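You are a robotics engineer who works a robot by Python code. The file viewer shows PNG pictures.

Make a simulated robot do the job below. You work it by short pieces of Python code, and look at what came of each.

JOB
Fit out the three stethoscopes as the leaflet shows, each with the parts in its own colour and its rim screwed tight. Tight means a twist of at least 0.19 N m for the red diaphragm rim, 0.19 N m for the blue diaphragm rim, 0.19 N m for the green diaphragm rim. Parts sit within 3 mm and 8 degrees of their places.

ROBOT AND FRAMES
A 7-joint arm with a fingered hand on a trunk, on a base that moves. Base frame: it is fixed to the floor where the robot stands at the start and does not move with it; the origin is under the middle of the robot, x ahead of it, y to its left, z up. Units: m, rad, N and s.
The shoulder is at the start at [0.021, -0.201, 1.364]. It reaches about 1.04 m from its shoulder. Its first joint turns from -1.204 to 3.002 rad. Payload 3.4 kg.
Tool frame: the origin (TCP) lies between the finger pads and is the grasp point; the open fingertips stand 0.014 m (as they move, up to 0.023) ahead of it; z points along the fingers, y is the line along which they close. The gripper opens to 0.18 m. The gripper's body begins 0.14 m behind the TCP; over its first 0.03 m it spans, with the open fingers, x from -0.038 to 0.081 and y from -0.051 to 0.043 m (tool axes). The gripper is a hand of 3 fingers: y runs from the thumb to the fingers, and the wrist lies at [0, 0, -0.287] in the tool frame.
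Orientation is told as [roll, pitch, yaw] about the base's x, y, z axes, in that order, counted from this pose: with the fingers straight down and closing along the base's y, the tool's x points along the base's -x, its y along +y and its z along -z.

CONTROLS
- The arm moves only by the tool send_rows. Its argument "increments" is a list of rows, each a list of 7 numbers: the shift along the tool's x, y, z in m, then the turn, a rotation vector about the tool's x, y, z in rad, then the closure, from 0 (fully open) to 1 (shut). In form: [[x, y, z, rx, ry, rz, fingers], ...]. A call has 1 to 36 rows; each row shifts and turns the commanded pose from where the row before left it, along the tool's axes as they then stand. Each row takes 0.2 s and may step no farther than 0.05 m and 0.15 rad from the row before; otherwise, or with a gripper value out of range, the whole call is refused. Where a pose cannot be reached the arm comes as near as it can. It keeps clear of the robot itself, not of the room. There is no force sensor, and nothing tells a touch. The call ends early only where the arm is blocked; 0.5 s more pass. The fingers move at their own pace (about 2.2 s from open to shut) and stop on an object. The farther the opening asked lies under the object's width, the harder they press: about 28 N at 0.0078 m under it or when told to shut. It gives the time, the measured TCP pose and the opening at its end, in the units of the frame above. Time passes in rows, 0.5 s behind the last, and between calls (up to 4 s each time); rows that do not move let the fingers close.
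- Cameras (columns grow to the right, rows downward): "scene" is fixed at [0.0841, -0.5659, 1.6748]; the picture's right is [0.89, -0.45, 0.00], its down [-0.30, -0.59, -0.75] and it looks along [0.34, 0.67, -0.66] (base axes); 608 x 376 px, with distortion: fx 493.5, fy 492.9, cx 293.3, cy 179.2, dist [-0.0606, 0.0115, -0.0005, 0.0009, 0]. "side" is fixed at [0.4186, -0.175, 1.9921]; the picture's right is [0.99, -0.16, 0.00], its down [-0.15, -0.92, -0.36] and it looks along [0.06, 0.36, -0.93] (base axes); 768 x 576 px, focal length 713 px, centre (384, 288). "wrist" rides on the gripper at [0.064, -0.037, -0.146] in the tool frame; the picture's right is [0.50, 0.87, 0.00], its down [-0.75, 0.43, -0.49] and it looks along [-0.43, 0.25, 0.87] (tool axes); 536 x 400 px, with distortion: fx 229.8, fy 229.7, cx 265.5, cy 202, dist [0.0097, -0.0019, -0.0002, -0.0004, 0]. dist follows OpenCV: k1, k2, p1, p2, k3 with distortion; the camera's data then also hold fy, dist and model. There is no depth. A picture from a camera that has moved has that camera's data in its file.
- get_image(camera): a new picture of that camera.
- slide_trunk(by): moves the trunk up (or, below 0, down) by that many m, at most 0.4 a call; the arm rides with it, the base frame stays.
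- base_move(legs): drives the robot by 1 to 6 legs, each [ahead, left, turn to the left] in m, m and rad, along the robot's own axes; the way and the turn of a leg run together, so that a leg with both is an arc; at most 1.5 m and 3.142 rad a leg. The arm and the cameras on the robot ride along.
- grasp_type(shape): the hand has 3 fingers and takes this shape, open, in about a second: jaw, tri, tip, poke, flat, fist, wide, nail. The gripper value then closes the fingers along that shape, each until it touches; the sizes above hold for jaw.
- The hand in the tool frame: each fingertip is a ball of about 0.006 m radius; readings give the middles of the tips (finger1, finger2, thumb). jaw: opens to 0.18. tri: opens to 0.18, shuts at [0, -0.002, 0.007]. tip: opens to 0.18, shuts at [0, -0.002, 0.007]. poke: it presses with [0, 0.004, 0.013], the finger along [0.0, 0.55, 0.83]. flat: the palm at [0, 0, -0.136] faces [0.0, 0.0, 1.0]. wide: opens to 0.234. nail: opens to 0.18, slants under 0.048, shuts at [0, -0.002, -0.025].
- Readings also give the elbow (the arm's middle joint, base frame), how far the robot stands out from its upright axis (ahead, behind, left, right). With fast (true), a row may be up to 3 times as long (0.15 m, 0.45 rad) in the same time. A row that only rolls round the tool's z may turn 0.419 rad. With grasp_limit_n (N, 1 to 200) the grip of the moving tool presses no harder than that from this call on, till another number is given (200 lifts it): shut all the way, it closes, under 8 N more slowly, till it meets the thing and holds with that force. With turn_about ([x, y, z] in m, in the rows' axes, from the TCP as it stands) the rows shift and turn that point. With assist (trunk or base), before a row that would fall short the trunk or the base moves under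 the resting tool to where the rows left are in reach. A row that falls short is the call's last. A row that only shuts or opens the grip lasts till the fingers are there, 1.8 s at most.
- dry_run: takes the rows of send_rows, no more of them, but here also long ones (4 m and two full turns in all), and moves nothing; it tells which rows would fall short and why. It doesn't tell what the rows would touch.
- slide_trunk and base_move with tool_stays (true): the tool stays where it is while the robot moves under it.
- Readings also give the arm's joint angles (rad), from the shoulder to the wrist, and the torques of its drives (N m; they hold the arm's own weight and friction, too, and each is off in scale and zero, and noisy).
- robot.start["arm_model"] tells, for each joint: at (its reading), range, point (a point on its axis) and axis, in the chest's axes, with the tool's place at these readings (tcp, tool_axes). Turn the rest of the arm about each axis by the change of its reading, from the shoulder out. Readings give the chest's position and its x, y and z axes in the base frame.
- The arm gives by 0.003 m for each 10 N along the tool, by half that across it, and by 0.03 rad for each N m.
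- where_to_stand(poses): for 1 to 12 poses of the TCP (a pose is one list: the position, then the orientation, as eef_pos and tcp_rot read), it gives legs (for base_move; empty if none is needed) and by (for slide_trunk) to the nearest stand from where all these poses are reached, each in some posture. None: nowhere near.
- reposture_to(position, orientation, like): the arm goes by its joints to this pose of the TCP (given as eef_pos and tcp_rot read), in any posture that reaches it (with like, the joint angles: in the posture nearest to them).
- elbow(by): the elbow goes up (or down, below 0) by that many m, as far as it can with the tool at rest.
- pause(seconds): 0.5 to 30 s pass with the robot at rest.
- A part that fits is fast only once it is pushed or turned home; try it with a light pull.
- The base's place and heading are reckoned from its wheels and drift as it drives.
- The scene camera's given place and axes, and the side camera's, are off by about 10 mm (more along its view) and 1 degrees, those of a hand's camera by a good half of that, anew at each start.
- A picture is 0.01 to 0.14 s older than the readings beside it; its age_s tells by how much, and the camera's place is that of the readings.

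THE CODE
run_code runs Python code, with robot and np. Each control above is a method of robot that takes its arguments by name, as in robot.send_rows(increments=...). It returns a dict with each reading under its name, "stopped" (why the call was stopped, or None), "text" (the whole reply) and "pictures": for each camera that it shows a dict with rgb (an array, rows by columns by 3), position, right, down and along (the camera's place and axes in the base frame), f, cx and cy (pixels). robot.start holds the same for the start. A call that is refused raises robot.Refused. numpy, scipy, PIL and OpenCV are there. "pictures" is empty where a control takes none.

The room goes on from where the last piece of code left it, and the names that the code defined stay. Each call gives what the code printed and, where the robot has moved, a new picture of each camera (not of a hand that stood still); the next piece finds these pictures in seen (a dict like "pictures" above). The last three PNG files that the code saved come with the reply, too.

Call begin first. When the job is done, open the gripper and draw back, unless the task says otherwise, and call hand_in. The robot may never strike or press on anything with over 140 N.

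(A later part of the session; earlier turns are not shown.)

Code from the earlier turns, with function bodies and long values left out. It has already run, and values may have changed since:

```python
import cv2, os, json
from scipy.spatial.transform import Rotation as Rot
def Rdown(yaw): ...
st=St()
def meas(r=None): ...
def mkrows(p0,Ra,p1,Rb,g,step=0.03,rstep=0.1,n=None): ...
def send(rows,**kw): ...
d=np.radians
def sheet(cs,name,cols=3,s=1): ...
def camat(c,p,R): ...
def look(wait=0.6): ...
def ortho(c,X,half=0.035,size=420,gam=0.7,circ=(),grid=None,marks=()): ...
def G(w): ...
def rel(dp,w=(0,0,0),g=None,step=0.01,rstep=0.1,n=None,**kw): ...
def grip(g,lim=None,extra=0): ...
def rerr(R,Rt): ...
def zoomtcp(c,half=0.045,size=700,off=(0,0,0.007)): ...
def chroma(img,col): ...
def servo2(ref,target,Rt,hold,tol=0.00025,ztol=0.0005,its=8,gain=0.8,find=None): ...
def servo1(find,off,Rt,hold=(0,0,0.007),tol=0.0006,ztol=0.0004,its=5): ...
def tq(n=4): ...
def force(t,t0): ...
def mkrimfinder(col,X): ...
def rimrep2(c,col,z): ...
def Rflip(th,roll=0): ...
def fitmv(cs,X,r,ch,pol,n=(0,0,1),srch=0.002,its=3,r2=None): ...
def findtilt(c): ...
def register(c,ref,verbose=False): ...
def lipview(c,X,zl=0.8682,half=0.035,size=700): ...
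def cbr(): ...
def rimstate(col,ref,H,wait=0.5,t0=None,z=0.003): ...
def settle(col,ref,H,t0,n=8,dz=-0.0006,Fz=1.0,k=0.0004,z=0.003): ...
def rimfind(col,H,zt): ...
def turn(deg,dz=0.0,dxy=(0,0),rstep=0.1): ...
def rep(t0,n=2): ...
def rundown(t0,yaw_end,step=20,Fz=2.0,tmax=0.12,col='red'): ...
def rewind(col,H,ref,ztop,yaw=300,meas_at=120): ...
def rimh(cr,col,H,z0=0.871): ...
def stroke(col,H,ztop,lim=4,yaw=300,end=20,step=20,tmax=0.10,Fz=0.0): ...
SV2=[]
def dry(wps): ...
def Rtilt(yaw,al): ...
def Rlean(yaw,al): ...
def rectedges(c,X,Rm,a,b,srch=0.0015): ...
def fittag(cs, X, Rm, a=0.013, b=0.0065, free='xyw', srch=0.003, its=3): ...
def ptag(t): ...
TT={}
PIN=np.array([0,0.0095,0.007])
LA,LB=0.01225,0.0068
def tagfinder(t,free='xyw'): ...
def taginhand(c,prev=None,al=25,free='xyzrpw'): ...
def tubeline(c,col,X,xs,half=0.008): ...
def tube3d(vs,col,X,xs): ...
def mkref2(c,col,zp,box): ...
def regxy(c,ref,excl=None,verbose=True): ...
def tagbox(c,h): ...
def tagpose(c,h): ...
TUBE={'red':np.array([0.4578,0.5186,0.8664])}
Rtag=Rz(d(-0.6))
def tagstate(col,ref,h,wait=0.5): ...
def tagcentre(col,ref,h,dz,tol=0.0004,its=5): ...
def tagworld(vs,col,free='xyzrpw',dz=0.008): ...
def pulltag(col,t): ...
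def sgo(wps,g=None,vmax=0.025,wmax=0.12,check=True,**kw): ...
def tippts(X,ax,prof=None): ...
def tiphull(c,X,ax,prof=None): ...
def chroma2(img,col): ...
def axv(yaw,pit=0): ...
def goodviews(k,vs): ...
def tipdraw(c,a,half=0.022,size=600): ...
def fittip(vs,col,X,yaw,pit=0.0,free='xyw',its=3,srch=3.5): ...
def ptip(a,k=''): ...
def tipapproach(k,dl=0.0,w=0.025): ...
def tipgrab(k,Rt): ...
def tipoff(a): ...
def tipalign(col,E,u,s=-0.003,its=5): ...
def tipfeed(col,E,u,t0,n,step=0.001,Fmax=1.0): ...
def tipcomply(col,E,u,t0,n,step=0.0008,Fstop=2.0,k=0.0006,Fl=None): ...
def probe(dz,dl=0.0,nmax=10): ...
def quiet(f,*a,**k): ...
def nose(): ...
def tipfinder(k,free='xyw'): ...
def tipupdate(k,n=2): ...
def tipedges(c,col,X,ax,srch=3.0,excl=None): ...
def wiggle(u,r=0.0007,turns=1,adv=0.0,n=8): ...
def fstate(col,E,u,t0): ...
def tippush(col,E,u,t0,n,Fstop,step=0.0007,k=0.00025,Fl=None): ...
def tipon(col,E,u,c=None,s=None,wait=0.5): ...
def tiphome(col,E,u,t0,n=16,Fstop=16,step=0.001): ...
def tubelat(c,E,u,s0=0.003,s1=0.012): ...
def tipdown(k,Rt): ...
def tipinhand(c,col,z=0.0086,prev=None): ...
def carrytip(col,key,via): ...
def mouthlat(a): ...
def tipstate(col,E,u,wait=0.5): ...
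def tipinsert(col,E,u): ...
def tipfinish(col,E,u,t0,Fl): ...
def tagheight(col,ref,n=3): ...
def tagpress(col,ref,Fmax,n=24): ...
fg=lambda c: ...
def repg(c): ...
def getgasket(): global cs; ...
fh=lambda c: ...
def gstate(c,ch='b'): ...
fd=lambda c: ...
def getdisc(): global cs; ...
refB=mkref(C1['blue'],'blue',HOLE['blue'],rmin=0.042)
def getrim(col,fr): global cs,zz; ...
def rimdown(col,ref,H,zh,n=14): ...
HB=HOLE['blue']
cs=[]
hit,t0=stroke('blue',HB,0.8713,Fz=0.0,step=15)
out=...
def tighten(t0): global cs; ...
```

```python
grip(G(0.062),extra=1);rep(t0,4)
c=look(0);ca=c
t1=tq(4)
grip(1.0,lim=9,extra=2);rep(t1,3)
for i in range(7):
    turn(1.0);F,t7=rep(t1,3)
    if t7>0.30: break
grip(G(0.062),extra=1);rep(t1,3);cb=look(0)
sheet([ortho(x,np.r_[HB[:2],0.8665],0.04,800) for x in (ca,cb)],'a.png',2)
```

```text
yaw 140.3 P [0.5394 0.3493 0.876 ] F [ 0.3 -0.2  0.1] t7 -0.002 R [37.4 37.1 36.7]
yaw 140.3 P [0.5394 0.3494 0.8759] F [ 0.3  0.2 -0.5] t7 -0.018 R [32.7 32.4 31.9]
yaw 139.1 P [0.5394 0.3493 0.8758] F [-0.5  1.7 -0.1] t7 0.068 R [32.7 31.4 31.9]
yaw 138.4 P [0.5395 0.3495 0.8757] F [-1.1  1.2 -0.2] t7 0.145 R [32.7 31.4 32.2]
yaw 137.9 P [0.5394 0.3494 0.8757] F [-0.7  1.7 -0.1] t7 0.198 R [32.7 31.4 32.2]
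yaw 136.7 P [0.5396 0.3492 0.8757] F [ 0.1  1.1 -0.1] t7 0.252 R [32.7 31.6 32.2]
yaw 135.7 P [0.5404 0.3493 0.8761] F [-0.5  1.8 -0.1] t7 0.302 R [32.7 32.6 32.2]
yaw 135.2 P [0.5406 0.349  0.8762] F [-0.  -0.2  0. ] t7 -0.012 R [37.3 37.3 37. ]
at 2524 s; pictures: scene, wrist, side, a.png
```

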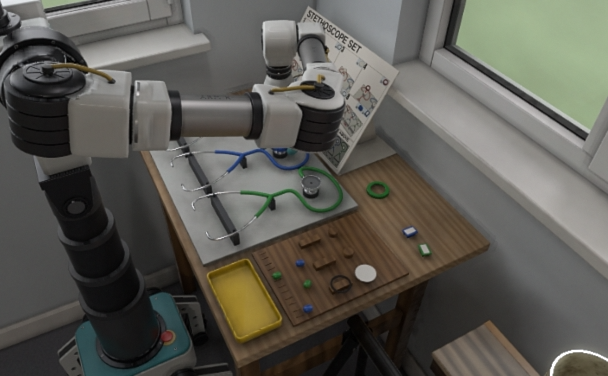

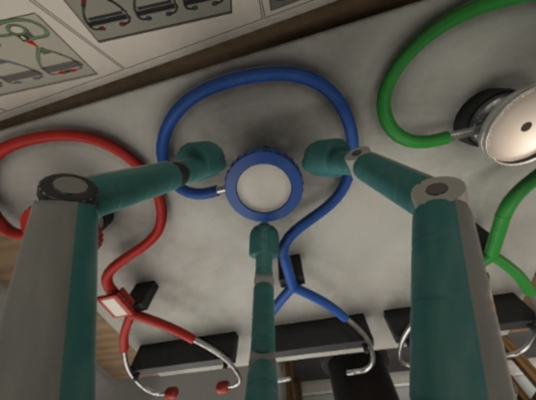

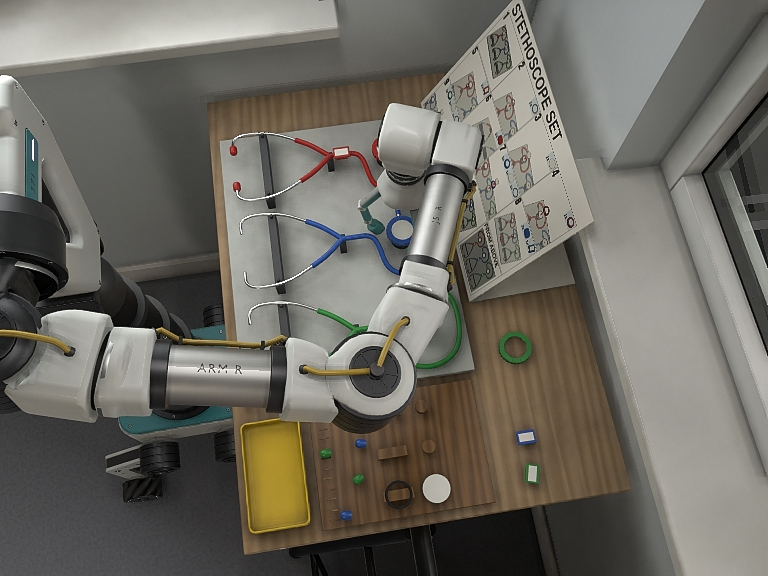

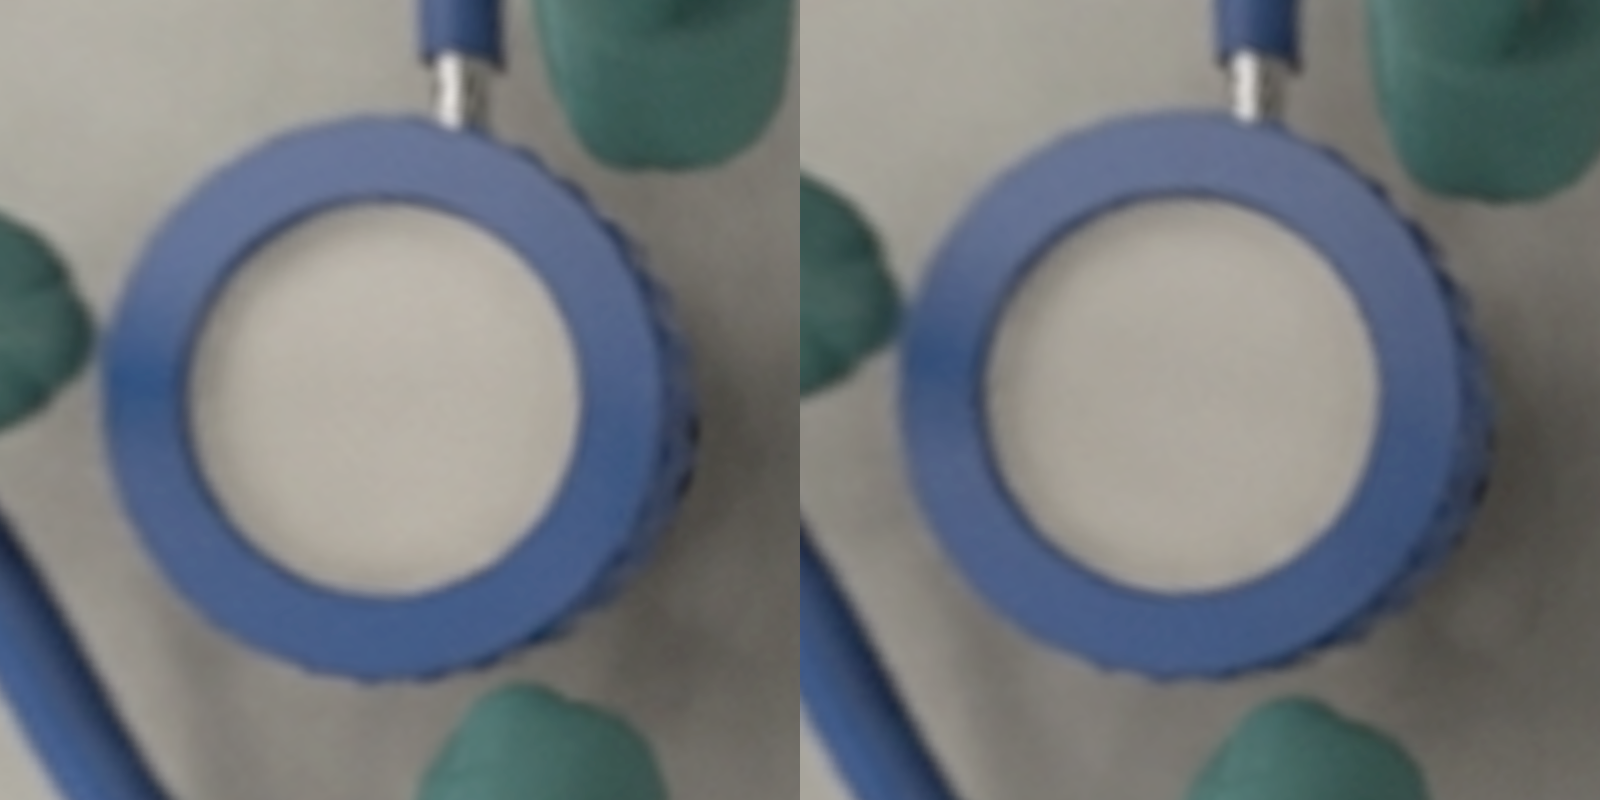

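```python
rel([0,0,0.009],step=0.003)
sgo([(np.r_[HB[:2],0.8835],Rdown(d(120)))])
c=look();print(rimh(register(c,refB),'blue',HB))
SV2b=[]
sgo([(np.r_[HB[:2],0.905],Rdown(d(120)))])
for p,yw in [((0.455,0.351,0.905),120),((0.455,0.351,0.905),180),((0.455,0.351,0.905),240),((0.455,0.351,0.905),300)]:
    sgo([(np.array(p),Rdown(d(yw)))],wmax=0.14);SV2b.append(look())
sheet([ortho(c,[0.456,0.351,0.8664],0.045,440,grid=0.01) for c in SV2b],'a.png',4)
```

```text
[0.54   0.3492 0.8711]
at 2541 s; pictures: scene, wrist, side, a.png
```

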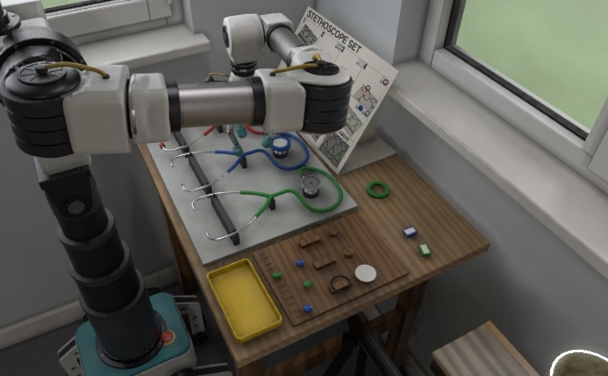

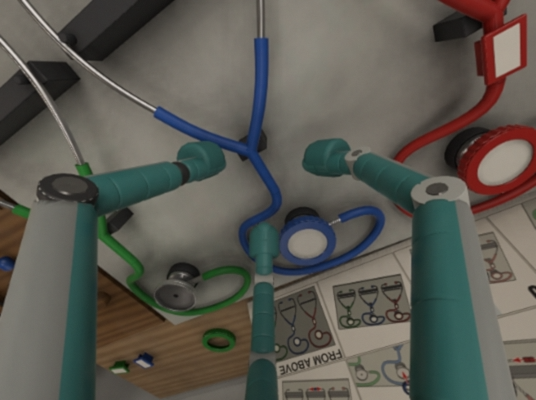

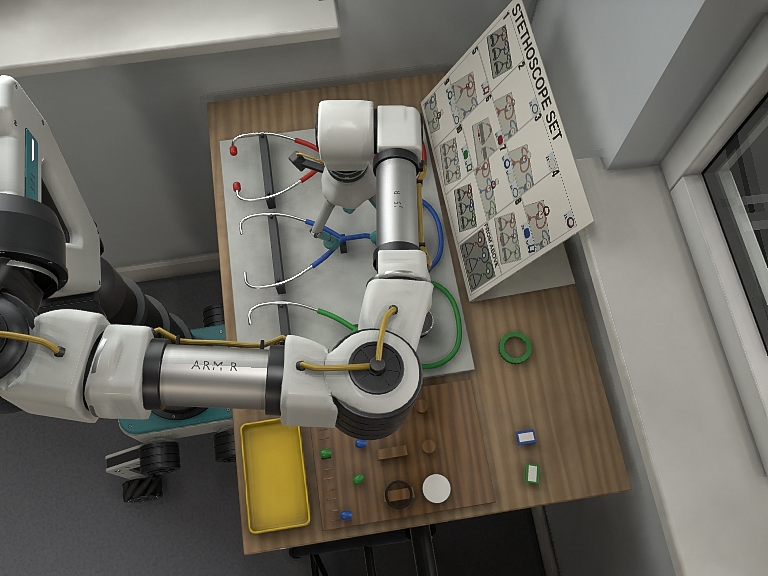

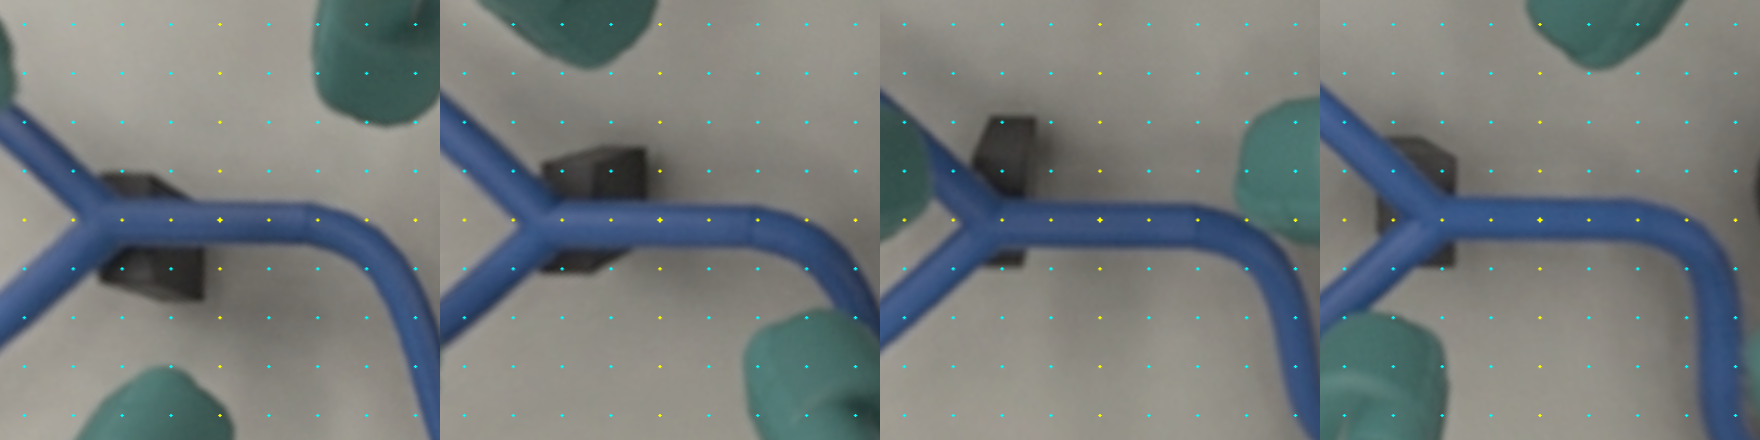

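```python
xs=np.arange(0.446,0.470,0.001)
yb,zb=tube3d(SV2b,'blue',[0.456,0.351,0.8664],xs);print(yb,zb)
def seatref(col,views,X):
    TUBE[col]=np.array(X,float);r0=views[0]
    o=tubeline(r0,col,TUBE[col],np.arange(X[0]-0.010,X[0]+0.014,0.001));dy=TUBE[col][1]-np.median(o[:,1]);print('dy',dy,'slope deg',np.degrees(np.polyfit(o[:,0],o[:,1],1)[0]))
    r0=camat(r0,r0['P']+np.array([0,dy,0]),r0['R'])
    return r0,mkref2(r0,col,0.8664,(X[0]-0.063,X[0]+0.027,X[1]-0.05,X[1]+0.05))
ref0b,refTb=seatref('blue',SV2b,[0.4561,yb,0.8664])
def shapeoff(ca,cola,Xa,cb,colb,Xb):
    A=chroma(ortho(ca,Xa,0.04,400,gam=1),cola);B=chroma(ortho(cb,Xb,0.04,400,gam=1),colb)
    A=np.clip(A/np.percentile(A,95),0.15,0.7);B=np.clip(B/np.percentile(B,95),0.15,0.7)
    r=cv2.matchTemplate(B,A[20:-20,20:-20],cv2.TM_CCOEFF_NORMED);j,i=np.unravel_index(r.argmax(),r.shape);return (i-20)*0.2,-(j-20)*0.2,r.max()
for i in range(4): print('blue shape vs red shape (mm)',shapeoff(SV2[i],'red',TUBE['red'],SV2b[i],'blue',TUBE['blue']))
t=TT['blue'];Rt=Rtilt(90+t['ang'],25)
grip(G(0.036),lim=5)
sgo([(np.array([0.456,0.351,0.925]),Rdown(d(200))),(np.array([0.50,0.2,0.925]),Rdown(d(100))),(np.array([0.64,0.0,0.91]),Rt),(t['X']+[0,0,0.03]-Rt@PIN,Rt)],vmax=0.035,wmax=0.14)
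c=look();a=fittag([c],t['X'],t['R'],LA,LB,free='xyw');ptag(a)
sheet([np.array(zoomtcp(c,0.06,700))],'a.png',1)
```

```text
view y 0.3504 w 0.0079 slope -0.22 n 23
  view y 0.3498 w 0.0085 slope 0.20 n 19
  view y 0.3500 w 0.0086 slope 0.41 n 24
  view y 0.3511 w 0.0078 slope 0.23 n 24
0.35042509762875185 0.8668427069706262
dy -4.999999999993898e-05 slope deg -0.2192186346586791
blue shape vs red shape (mm) (np.float64(0.2), np.float64(0.2), np.float32(0.98785263))
blue shape vs red shape (mm) (np.float64(0.0), np.float64(0.0), np.float32(0.99017644))
blue shape vs red shape (mm) (np.float64(0.4), np.float64(-0.8), np.float32(0.98887944))
blue shape vs red shape (mm) (np.float64(0.4), np.float64(0.2), np.float32(0.9919918))
tag [ 0.6765 -0.0298  0.832 ] ang -1.1 n [ 0. -0.  1.] a,b 12.26 6.80 res 0.08 61
at 2555 s; pictures: scene, wrist, side, a.png
```

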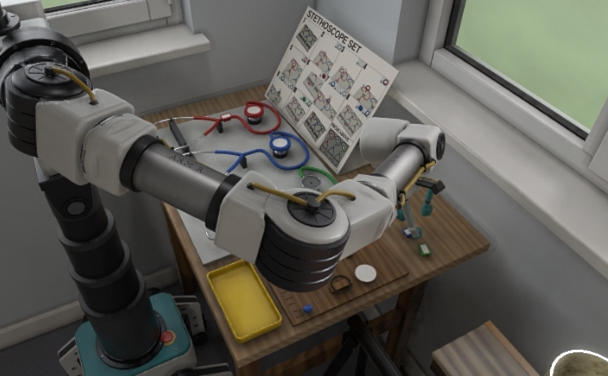

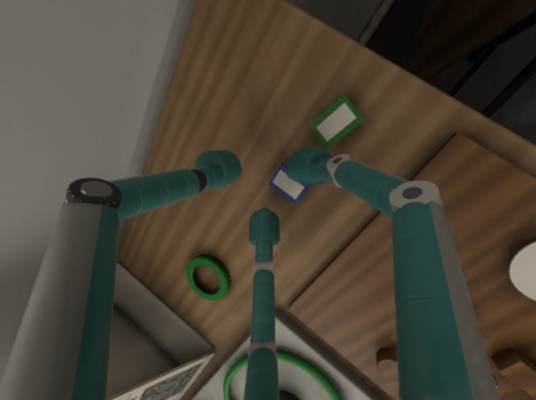

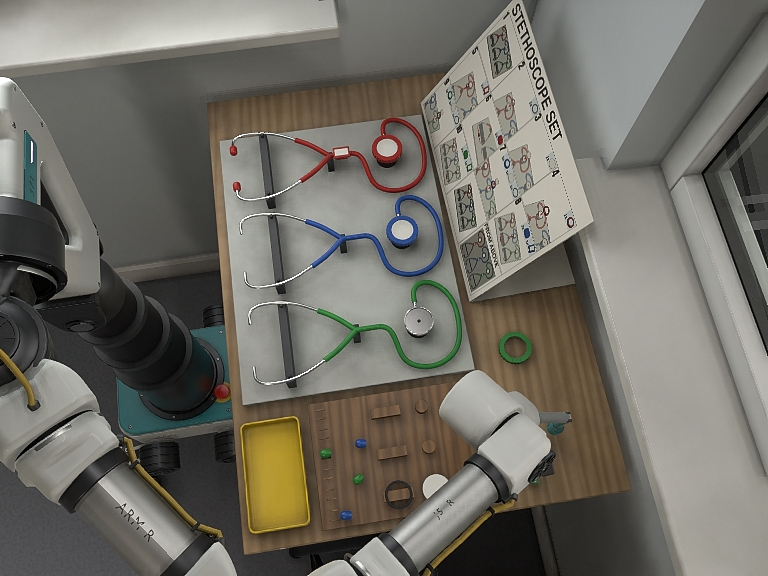

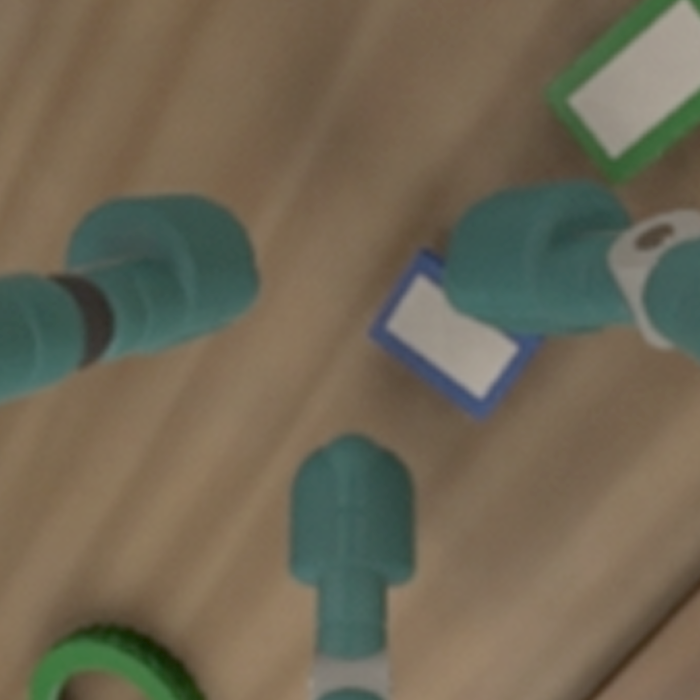

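```python
t.update(X=a['X'],R=a['R'])
def tagdown(t,Rt):
    c,e=servo1(tagfinder(t),[0,0,0.016],Rt,hold=PIN,tol=0.001,ztol=0.001,its=3)
    c,e=servo2(None,[0,0,0.004],Rt,PIN,tol=0.0005,ztol=0.0008,its=6,gain=0.7,find=tagfinder(t))
    t0=tq(3)
    for i in range(10):
        c=look(0.5);X=tagfinder(t)(c);e=X-(c['P']+c['R']@PIN);F=force(tq(2),t0);print('tag minus pinch',(e*1000).round(1),'F',F.round(1))
        if e[2]>0.0018 or F[2]>1.0: break
        rel(np.r_[e[:2]*0.5,-min(0.002,0.0024-e[2])])
    print((c['tips']@c['R'].T+c['P']-X)@t['R']*1000)
    return c
c=tagdown(t,Rt)
sheet([np.array(zoomtcp(c,0.045,700))],'a.png',1)
```

```text
tag [ 0.6765 -0.0298  0.832 ] ang -0.9 n [ 0. -0.  1.] a,b 12.26 6.80 res 0.09 61
servo err mm [ -0.22  -1.33 -11.65] rot [-0.0029  0.0037  0.0007]
  tag [ 0.6763 -0.03    0.832 ] ang -0.9 n [ 0. -0.  1.] a,b 12.26 6.81 res 0.09 88
servo err mm [0.19 0.18 0.01] rot [-0.0028  0.003   0.    ]
  tag [ 0.6764 -0.0301  0.832 ] ang -1.0 n [ 0. -0.  1.] a,b 12.26 6.81 res 0.08 88
servo err mm [  0.15   0.12 -12.09] rot [-0.0028  0.0031 -0.    ]
  tag [ 0.6764 -0.0291  0.832 ] ang -1.0 n [ 0. -0.  1.] a,b 12.26 6.81 res 0.09 88
servo err mm [-0.07  0.97 -0.36] rot [-0.0034  0.0034  0.0003]
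  tag [ 0.6778 -0.0294  0.832 ] ang -0.9 n [ 0. -0.  1.] a,b 12.26 6.80 res 0.01 88
servo err mm [-0.57 -0.3   0.49] rot [-0.0032  0.0036 -0.0002]
  tag [ 0.677  -0.0301  0.832 ] ang -0.9 n [ 0. -0.  1.] a,b 12.26 6.80 res 0.00 88
servo err mm [ 0.55 -0.06 -0.12] rot [-0.0037  0.0035  0.0004]
  tag [ 0.677  -0.0302  0.832 ] ang -0.9 n [ 0. -0.  1.] a,b 12.26 6.81 res 0.01 88
servo err mm [ 0.58 -0.02 -0.07] rot [-0.0037  0.0034  0.0004]
  tag [ 0.6766 -0.0303  0.832 ] ang -1.0 n [ 0. -0.  1.] a,b 12.26 6.80 res 0.00 88
servo err mm [-0.05 -0.31  0.46] rot [-0.0028  0.0033  0.0009]
  tag [ 0.6766 -0.0302  0.832 ] ang -1.0 n [ 0. -0.  1.] a,b 12.26 6.80 res 0.00 88
tag minus pinch [-0.1 -0.3 -3.5] F [-0.1 -0.1  0.2]
  tag [ 0.6773 -0.0296  0.832 ] ang -1.1 n [ 0. -0.  1.] a,b 12.26 6.80 res 0.00 88
tag minus pinch [-0.3  0.4 -2. ] F [ 0. -0.  0.]
  tag [ 0.6771 -0.0307  0.832 ] ang -1.0 n [ 0. -0.  1.] a,b 12.26 6.81 res 0.10 88
tag minus pinch [ 0.  -0.2  0.3] F [ 0.  -0.  -0.1]
  tag [ 0.6764 -0.0296  0.832 ] ang -0.9 n [ 0. -0.  1.] a,b 12.26 6.80 res 0.01 88
tag minus pinch [-0.3  0.2  2.2] F [ 0.1 -0.  -0.2]
[[ -1.5158 -20.9178  -3.4711]
 [ -1.7433  21.7834  -3.7867]
 [ 31.2352  -0.5685  12.0169]]
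at 2573 s; pictures: scene, wrist, side, a.png
```

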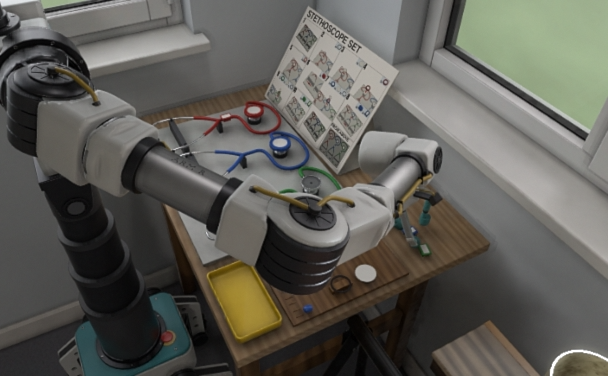

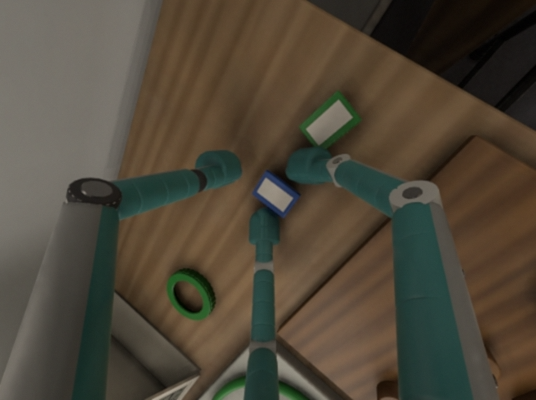

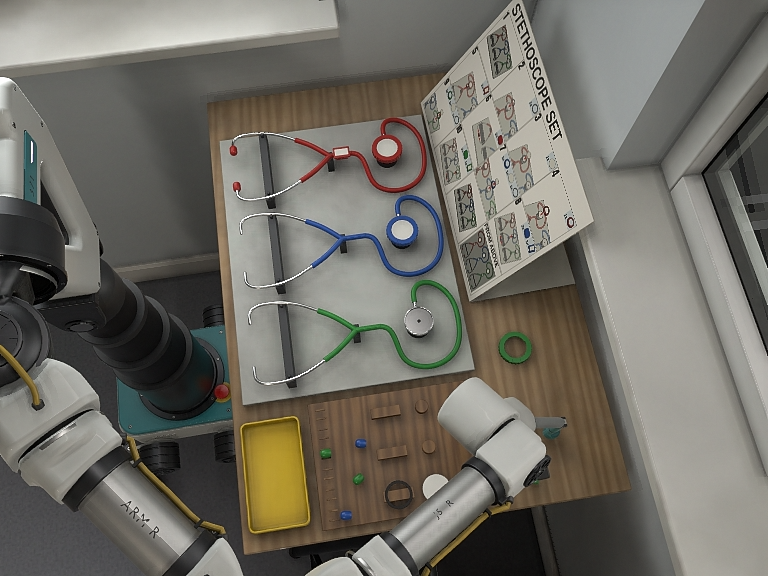

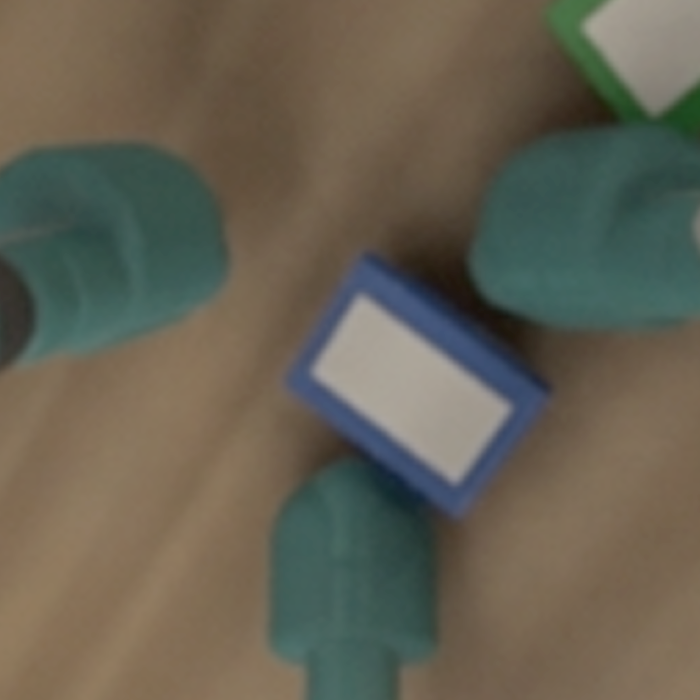

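```python
cs=[]
h=taginhand(look(0))
grip(G(0.020),lim=1.5,extra=2)
h=taginhand(look(),h)
rel([0,0,0.004],step=0.001)
h=taginhand(look(),h)
h=taginhand(look(2),h)
sheet([np.array(zoomtcp(c,0.035,440)) for c in cs],'a.png',4)
```

```text
t 2573 in hand: off(tag axes) mm [-0.4 -0.2  3. ] rot deg [-0.4  0.2  0.2] res 0.00 88 R [23.7 25.1 24.6]
t 2575 in hand: off(tag axes) mm [0.9 0.7 3.7] rot deg [-1.1 -0.4  2. ] res 0.00 88 R [17.1 18.6 20.1]
t 2577 in hand: off(tag axes) mm [0.9 0.7 3.8] rot deg [-1.3 -0.3  2.1] res 0.00 88 R [17.1 18.6 20.1]
t 2579 in hand: off(tag axes) mm [0.9 0.7 3.7] rot deg [-1.3 -0.4  2.1] res 0.00 88 R [17.1 18.6 20.1]
at 2579 s; pictures: scene, wrist, side, a.png
```

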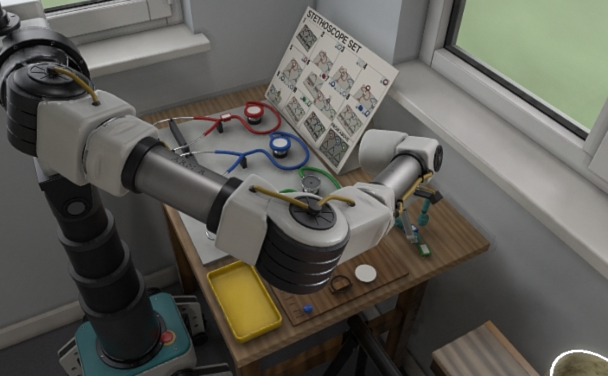

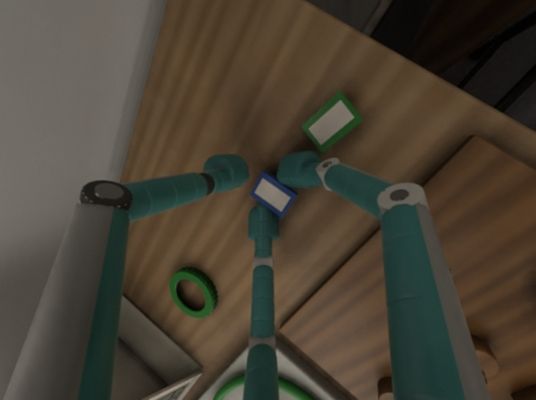

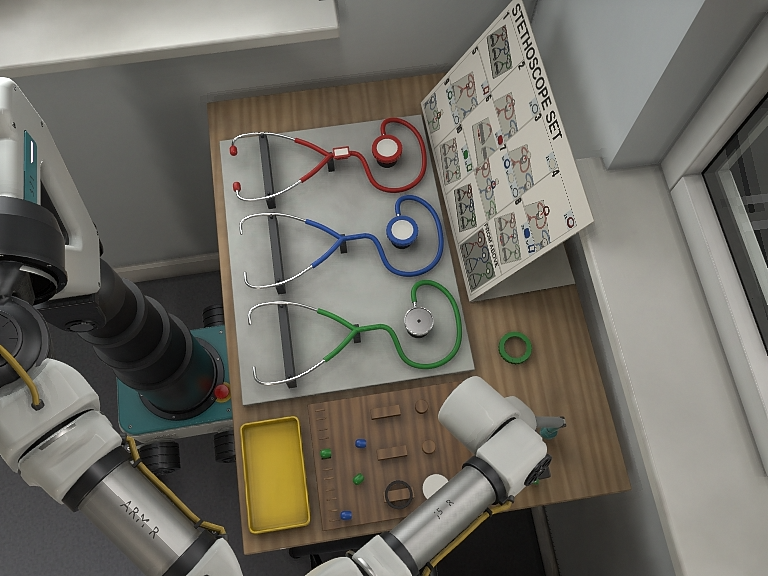

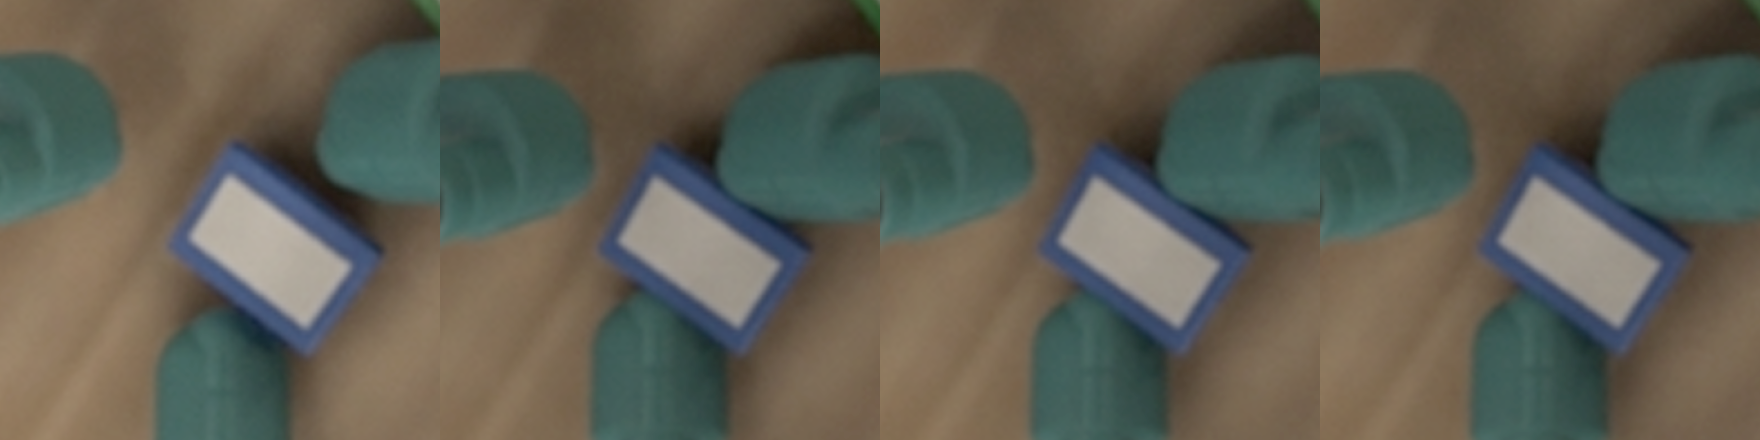

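```python
cs=[]
p,R=meas()
for p,yw in [((p[0],p[1],0.86),89),((0.60,0.03,0.915),90),((0.50,0.2,0.92),90),((0.460,0.35,0.915),90)]:
    sgo([(np.array(p),Rtilt(yw,25))],vmax=0.018,wmax=0.06)
    h=taginhand(look(),h)
Rt=Rtag@h[1].T
T_=TUBE['blue']+np.array([0,0,0.020])
sgo([(T_-Rt@h[0]+np.array([0,0,0.008]),Rt),(T_-Rt@h[0],Rt)],vmax=0.01)
h,e=tagcentre('blue',refTb,h,0.0185)
c=cs[-1]
sheet([ortho(c,TUBE['blue'],0.045,700,grid=0.01),np.array(zoomtcp(c,0.045,700))],'a.png',2)
```

```text
t 2580 in hand: off(tag axes) mm [0.9 0.7 3.7] rot deg [-1.4 -0.3  2.1] res 0.00 88 R [17.1 18.6 20.1]
t 2583 in hand: off(tag axes) mm [0.9 0.8 3.6] rot deg [-1.2 -0.8  1.9] res 0.00 88 R [17.1 18.6 20.1]
t 2588 in hand: off(tag axes) mm [0.9 0.8 3.7] rot deg [-1.9 -0.3  2. ] res 0.01 88 R [17.1 18.6 20.1]
t 2591 in hand: off(tag axes) mm [0.9 0.8 3.7] rot deg [-1.8 -0.6  2. ] res 0.00 88 R [17.1 18.6 20.1]
t 2594 in hand: off(tag axes) mm [0.9 0.7 3.8] rot deg [-1.9 -0.4  2. ] res 0.00 88 R [17.1 18.6 20.1]
   tag-seat mm [ 0.2 -0.2 20.7] rot [ 0.   0.2 -0.1]
at 2594 s; pictures: scene, wrist, side, a.png
```

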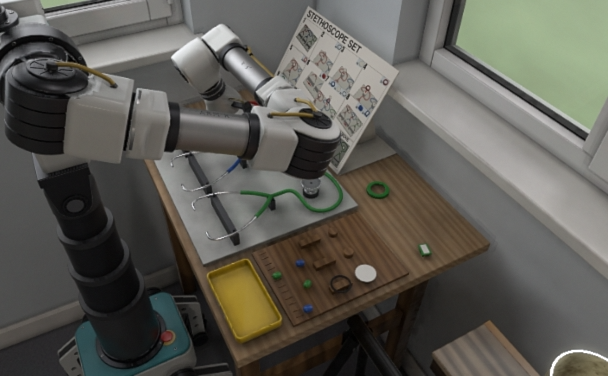

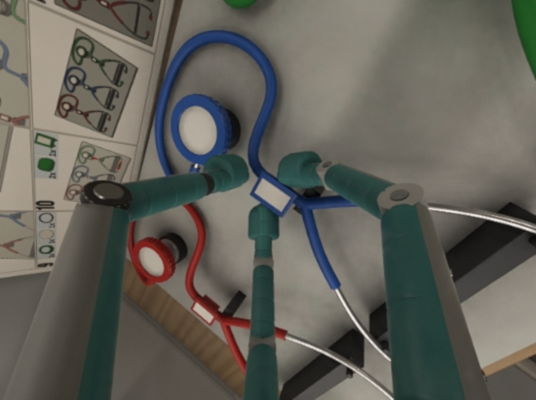

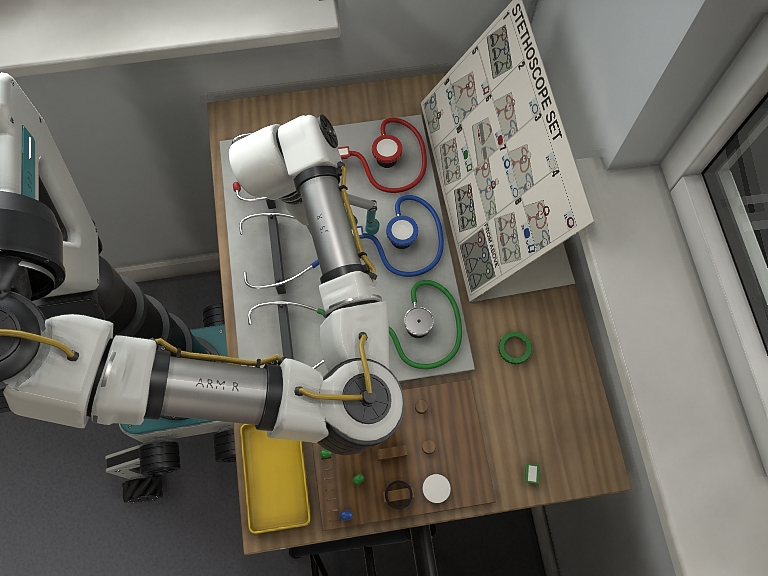

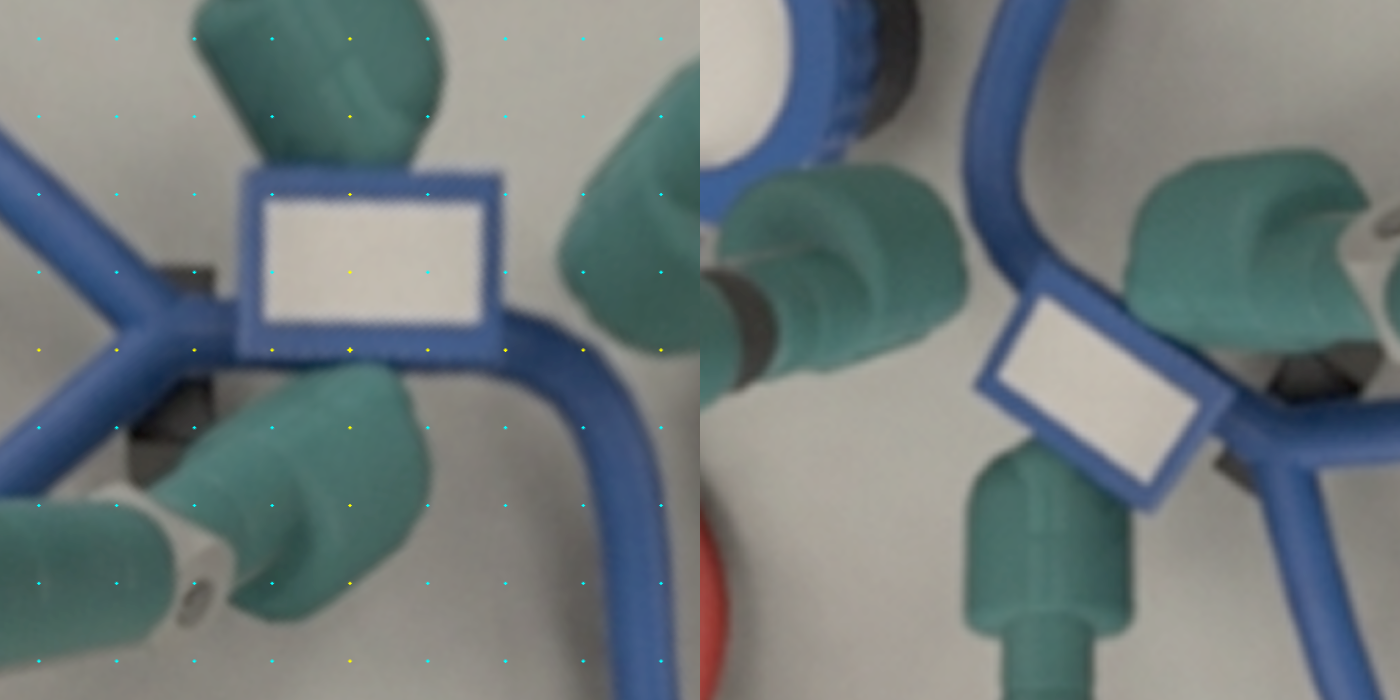

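```python
def taglower(col,ref,h,e,n=16):
    t0=tq(3)
    for i in range(n):
        rel([-e[0]*0.3,-e[1]*0.3,-0.0012]);F=force(tq(2),t0);print('F',F.round(1));h,e,cr=tagstate(col,ref,h,0)
        if np.linalg.norm(F)>1.2: break
    return h,e,cr,t0,F
h,e,cr,t0,F=taglower('blue',refTb,h,e)
sheet([ortho(cr,TUBE['blue'],0.045,700,grid=0.01),np.array(zoomtcp(cr,0.045,700))],'a.png',2)
```

```text
F [-0.  -0.   0.3]
t 2597 in hand: off(tag axes) mm [1.  0.9 3.5] rot deg [-1.6 -0.5  1.9] res 0.01 88 R [17.1 18.6 20.1]
   tag-seat mm [ 0.8  0.4 19.2] rot [ 0.3  0.1 -0.2]
F [-0.  -0.2  0.4]
t 2599 in hand: off(tag axes) mm [1.  0.9 3.5] rot deg [-1.6 -0.6  1.9] res 0.00 88 R [17.1 18.6 20.1]
   tag-seat mm [-0.   0.3 18.7] rot [ 0.2 -0.1 -0.2]
F [-0.1  0.1  0.5]
t 2600 in hand: off(tag axes) mm [0.9 0.8 3.8] rot deg [-1.7 -0.6  1.9] res 0.01 88 R [17.1 18.6 20.1]
   tag-seat mm [ 0.1  0.3 15.4] rot [ 0.2 -0.1 -0.2]
F [ 0.  -0.2  0.1]
t 2602 in hand: off(tag axes) mm [1.  0.8 3.7] rot deg [-2.5 -0.1  1.9] res 0.00 88 R [17.1 18.6 20.1]
   tag-seat mm [ 0.7 -0.  16. ] rot [-0.6  0.5 -0.2]
F [ 0.1 -0.1  0. ]
t 2604 in hand: off(tag axes) mm [0.9 0.7 3.9] rot deg [-3.  -1.9  2.3] res 0.00 88 R [17.1 18.6 20.1]
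   tag-seat mm [-0.3 -0.  15. ] rot [-1.2 -1.3  0.2]
F [0.  0.1 0.2]
t 2605 in hand: off(tag axes) mm [1.  0.9 3.6] rot deg [-2.1 -0.8  1.9] res 0.00 88 R [17.1 18.6 20.1]
   tag-seat mm [-0.  -0.2 13.1] rot [-0.2 -0.2 -0.3]
F [ 0.1 -0.1 -0. ]
t 2607 in hand: off(tag axes) mm [0.9 0.7 4. ] rot deg [-2.7 -0.8  2.1] res 0.01 88 R [17.1 18.6 20.1]
   tag-seat mm [ 0.4 -0.6 13.2] rot [-0.9 -0.2  0. ]
F [ 0.1 -0.1  0.2]
t 2608 in hand: off(tag axes) mm [0.9 0.6 4.1] rot deg [-2.6 -0.2  2.2] res 0.00 88 R [17.1 18.6 20.1]
   tag-seat mm [-0.4 -0.1 10.9] rot [-0.8  0.4  0.1]
F [0.1 0.1 0.1]
t 2610 in hand: off(tag axes) mm [1.  0.8 3.9] rot deg [-2.7 -0.2  2.3] res 0.00 88 R [17.1 18.6 20.1]
   tag-seat mm [ 0.2 -0.2  9.2] rot [-0.8  0.4  0.1]
F [ 0.4 -0.6  0.3]
t 2611 in hand: off(tag axes) mm [1.3 0.7 4.4] rot deg [-3.5 -0.8  2. ] res 0.00 88 R [17.1 18.6 20.1]
   tag-seat mm [0.1 0.1 9.4] rot [-1.7 -0.2 -0.1]
F [-0.4  1.1  0.5]
t 2613 in hand: off(tag axes) mm [1.2 1.3 6.6] rot deg [-11.5  -0.6   2. ] res 0.00 88 R [16.  18.2 18.2]
   tag-seat mm [0.  0.7 9.2] rot [-9.6  0.3 -0.1]
at 2613 s; pictures: scene, wrist, side, a.png
```

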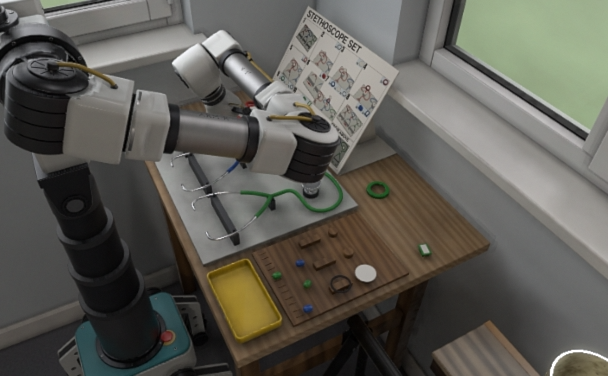

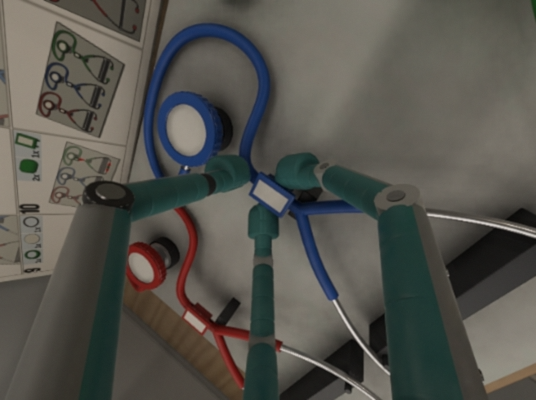

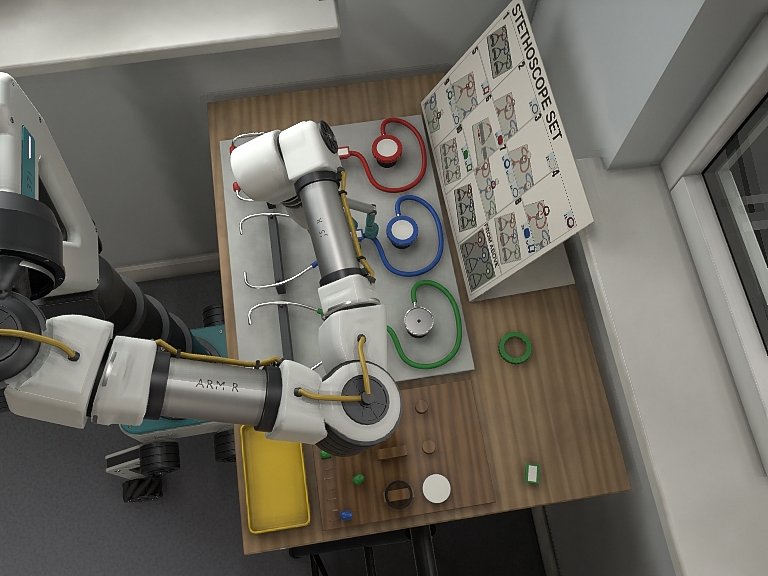

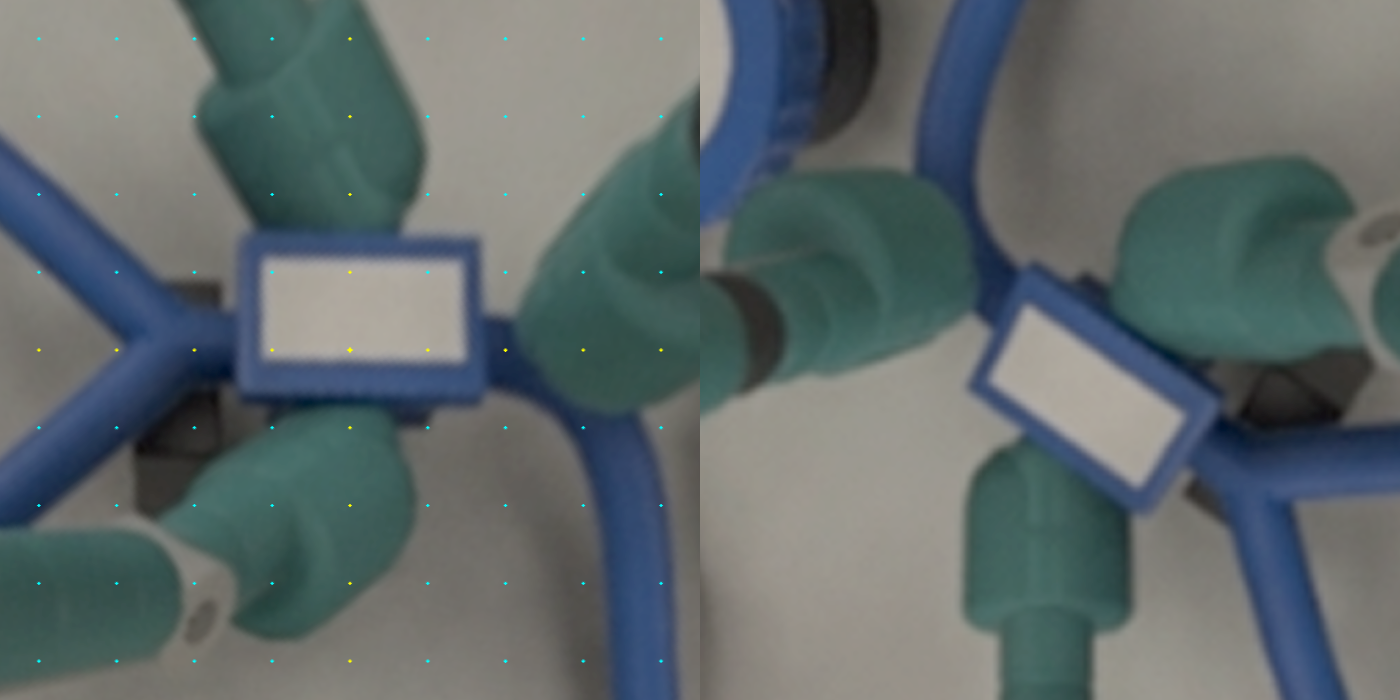

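```python
def rollabout(X,rv,dp=(0,0,0),n=3):
    p,R=meas();Q=Rot.from_rotvec(rv).as_matrix();p1=X+Q@(p-X)+np.array(dp)
    return send(mkrows(p,R,p1,Q@R,st.grip,n=n))
for i in range(4):
    roll=rerr(Rtag,tagpose(cr,h)[1])[0]
    if abs(roll)<d(1.5): break
    rollabout(TUBE['blue'],[np.clip(-roll,-d(4),d(4)),0,0],(0,0,0.0002))
    F=force(tq(2),t0);print('F',F.round(1));h,e,cr=tagstate('blue',refTb,h,0)
sheet([ortho(cr,TUBE['blue'],0.045,700,grid=0.01),np.array(zoomtcp(cr,0.045,700))],'a.png',2)
```

```text
F [0.2 0.3 0.1]
t 2615 in hand: off(tag axes) mm [1.4 1.3 6.3] rot deg [-13.   -0.1   2. ] res 0.01 88 R [16.  18.2 18.2]
   tag-seat mm [0.3 0.5 9.4] rot [-6.7  0.9 -0.1]
F [ 0.1 -0.1  0.9]
t 2617 in hand: off(tag axes) mm [1.5 1.2 6.3] rot deg [-12.8   0.4   1.7] res 0.00 88 R [16.  17.  18.2]
   tag-seat mm [ 0.2 -0.2  9.8] rot [-2.8  1.5 -0.4]
F [0.2 0.1 1.1]
t 2619 in hand: off(tag axes) mm [1.5 1.1 6.7] rot deg [-13.    0.6   2. ] res 0.01 88 R [16.  17.  18.2]
   tag-seat mm [ 0.3 -1.1 10.1] rot [-0.2  1.4  0. ]
at 2619 s; pictures: scene, wrist, side, a.png
```

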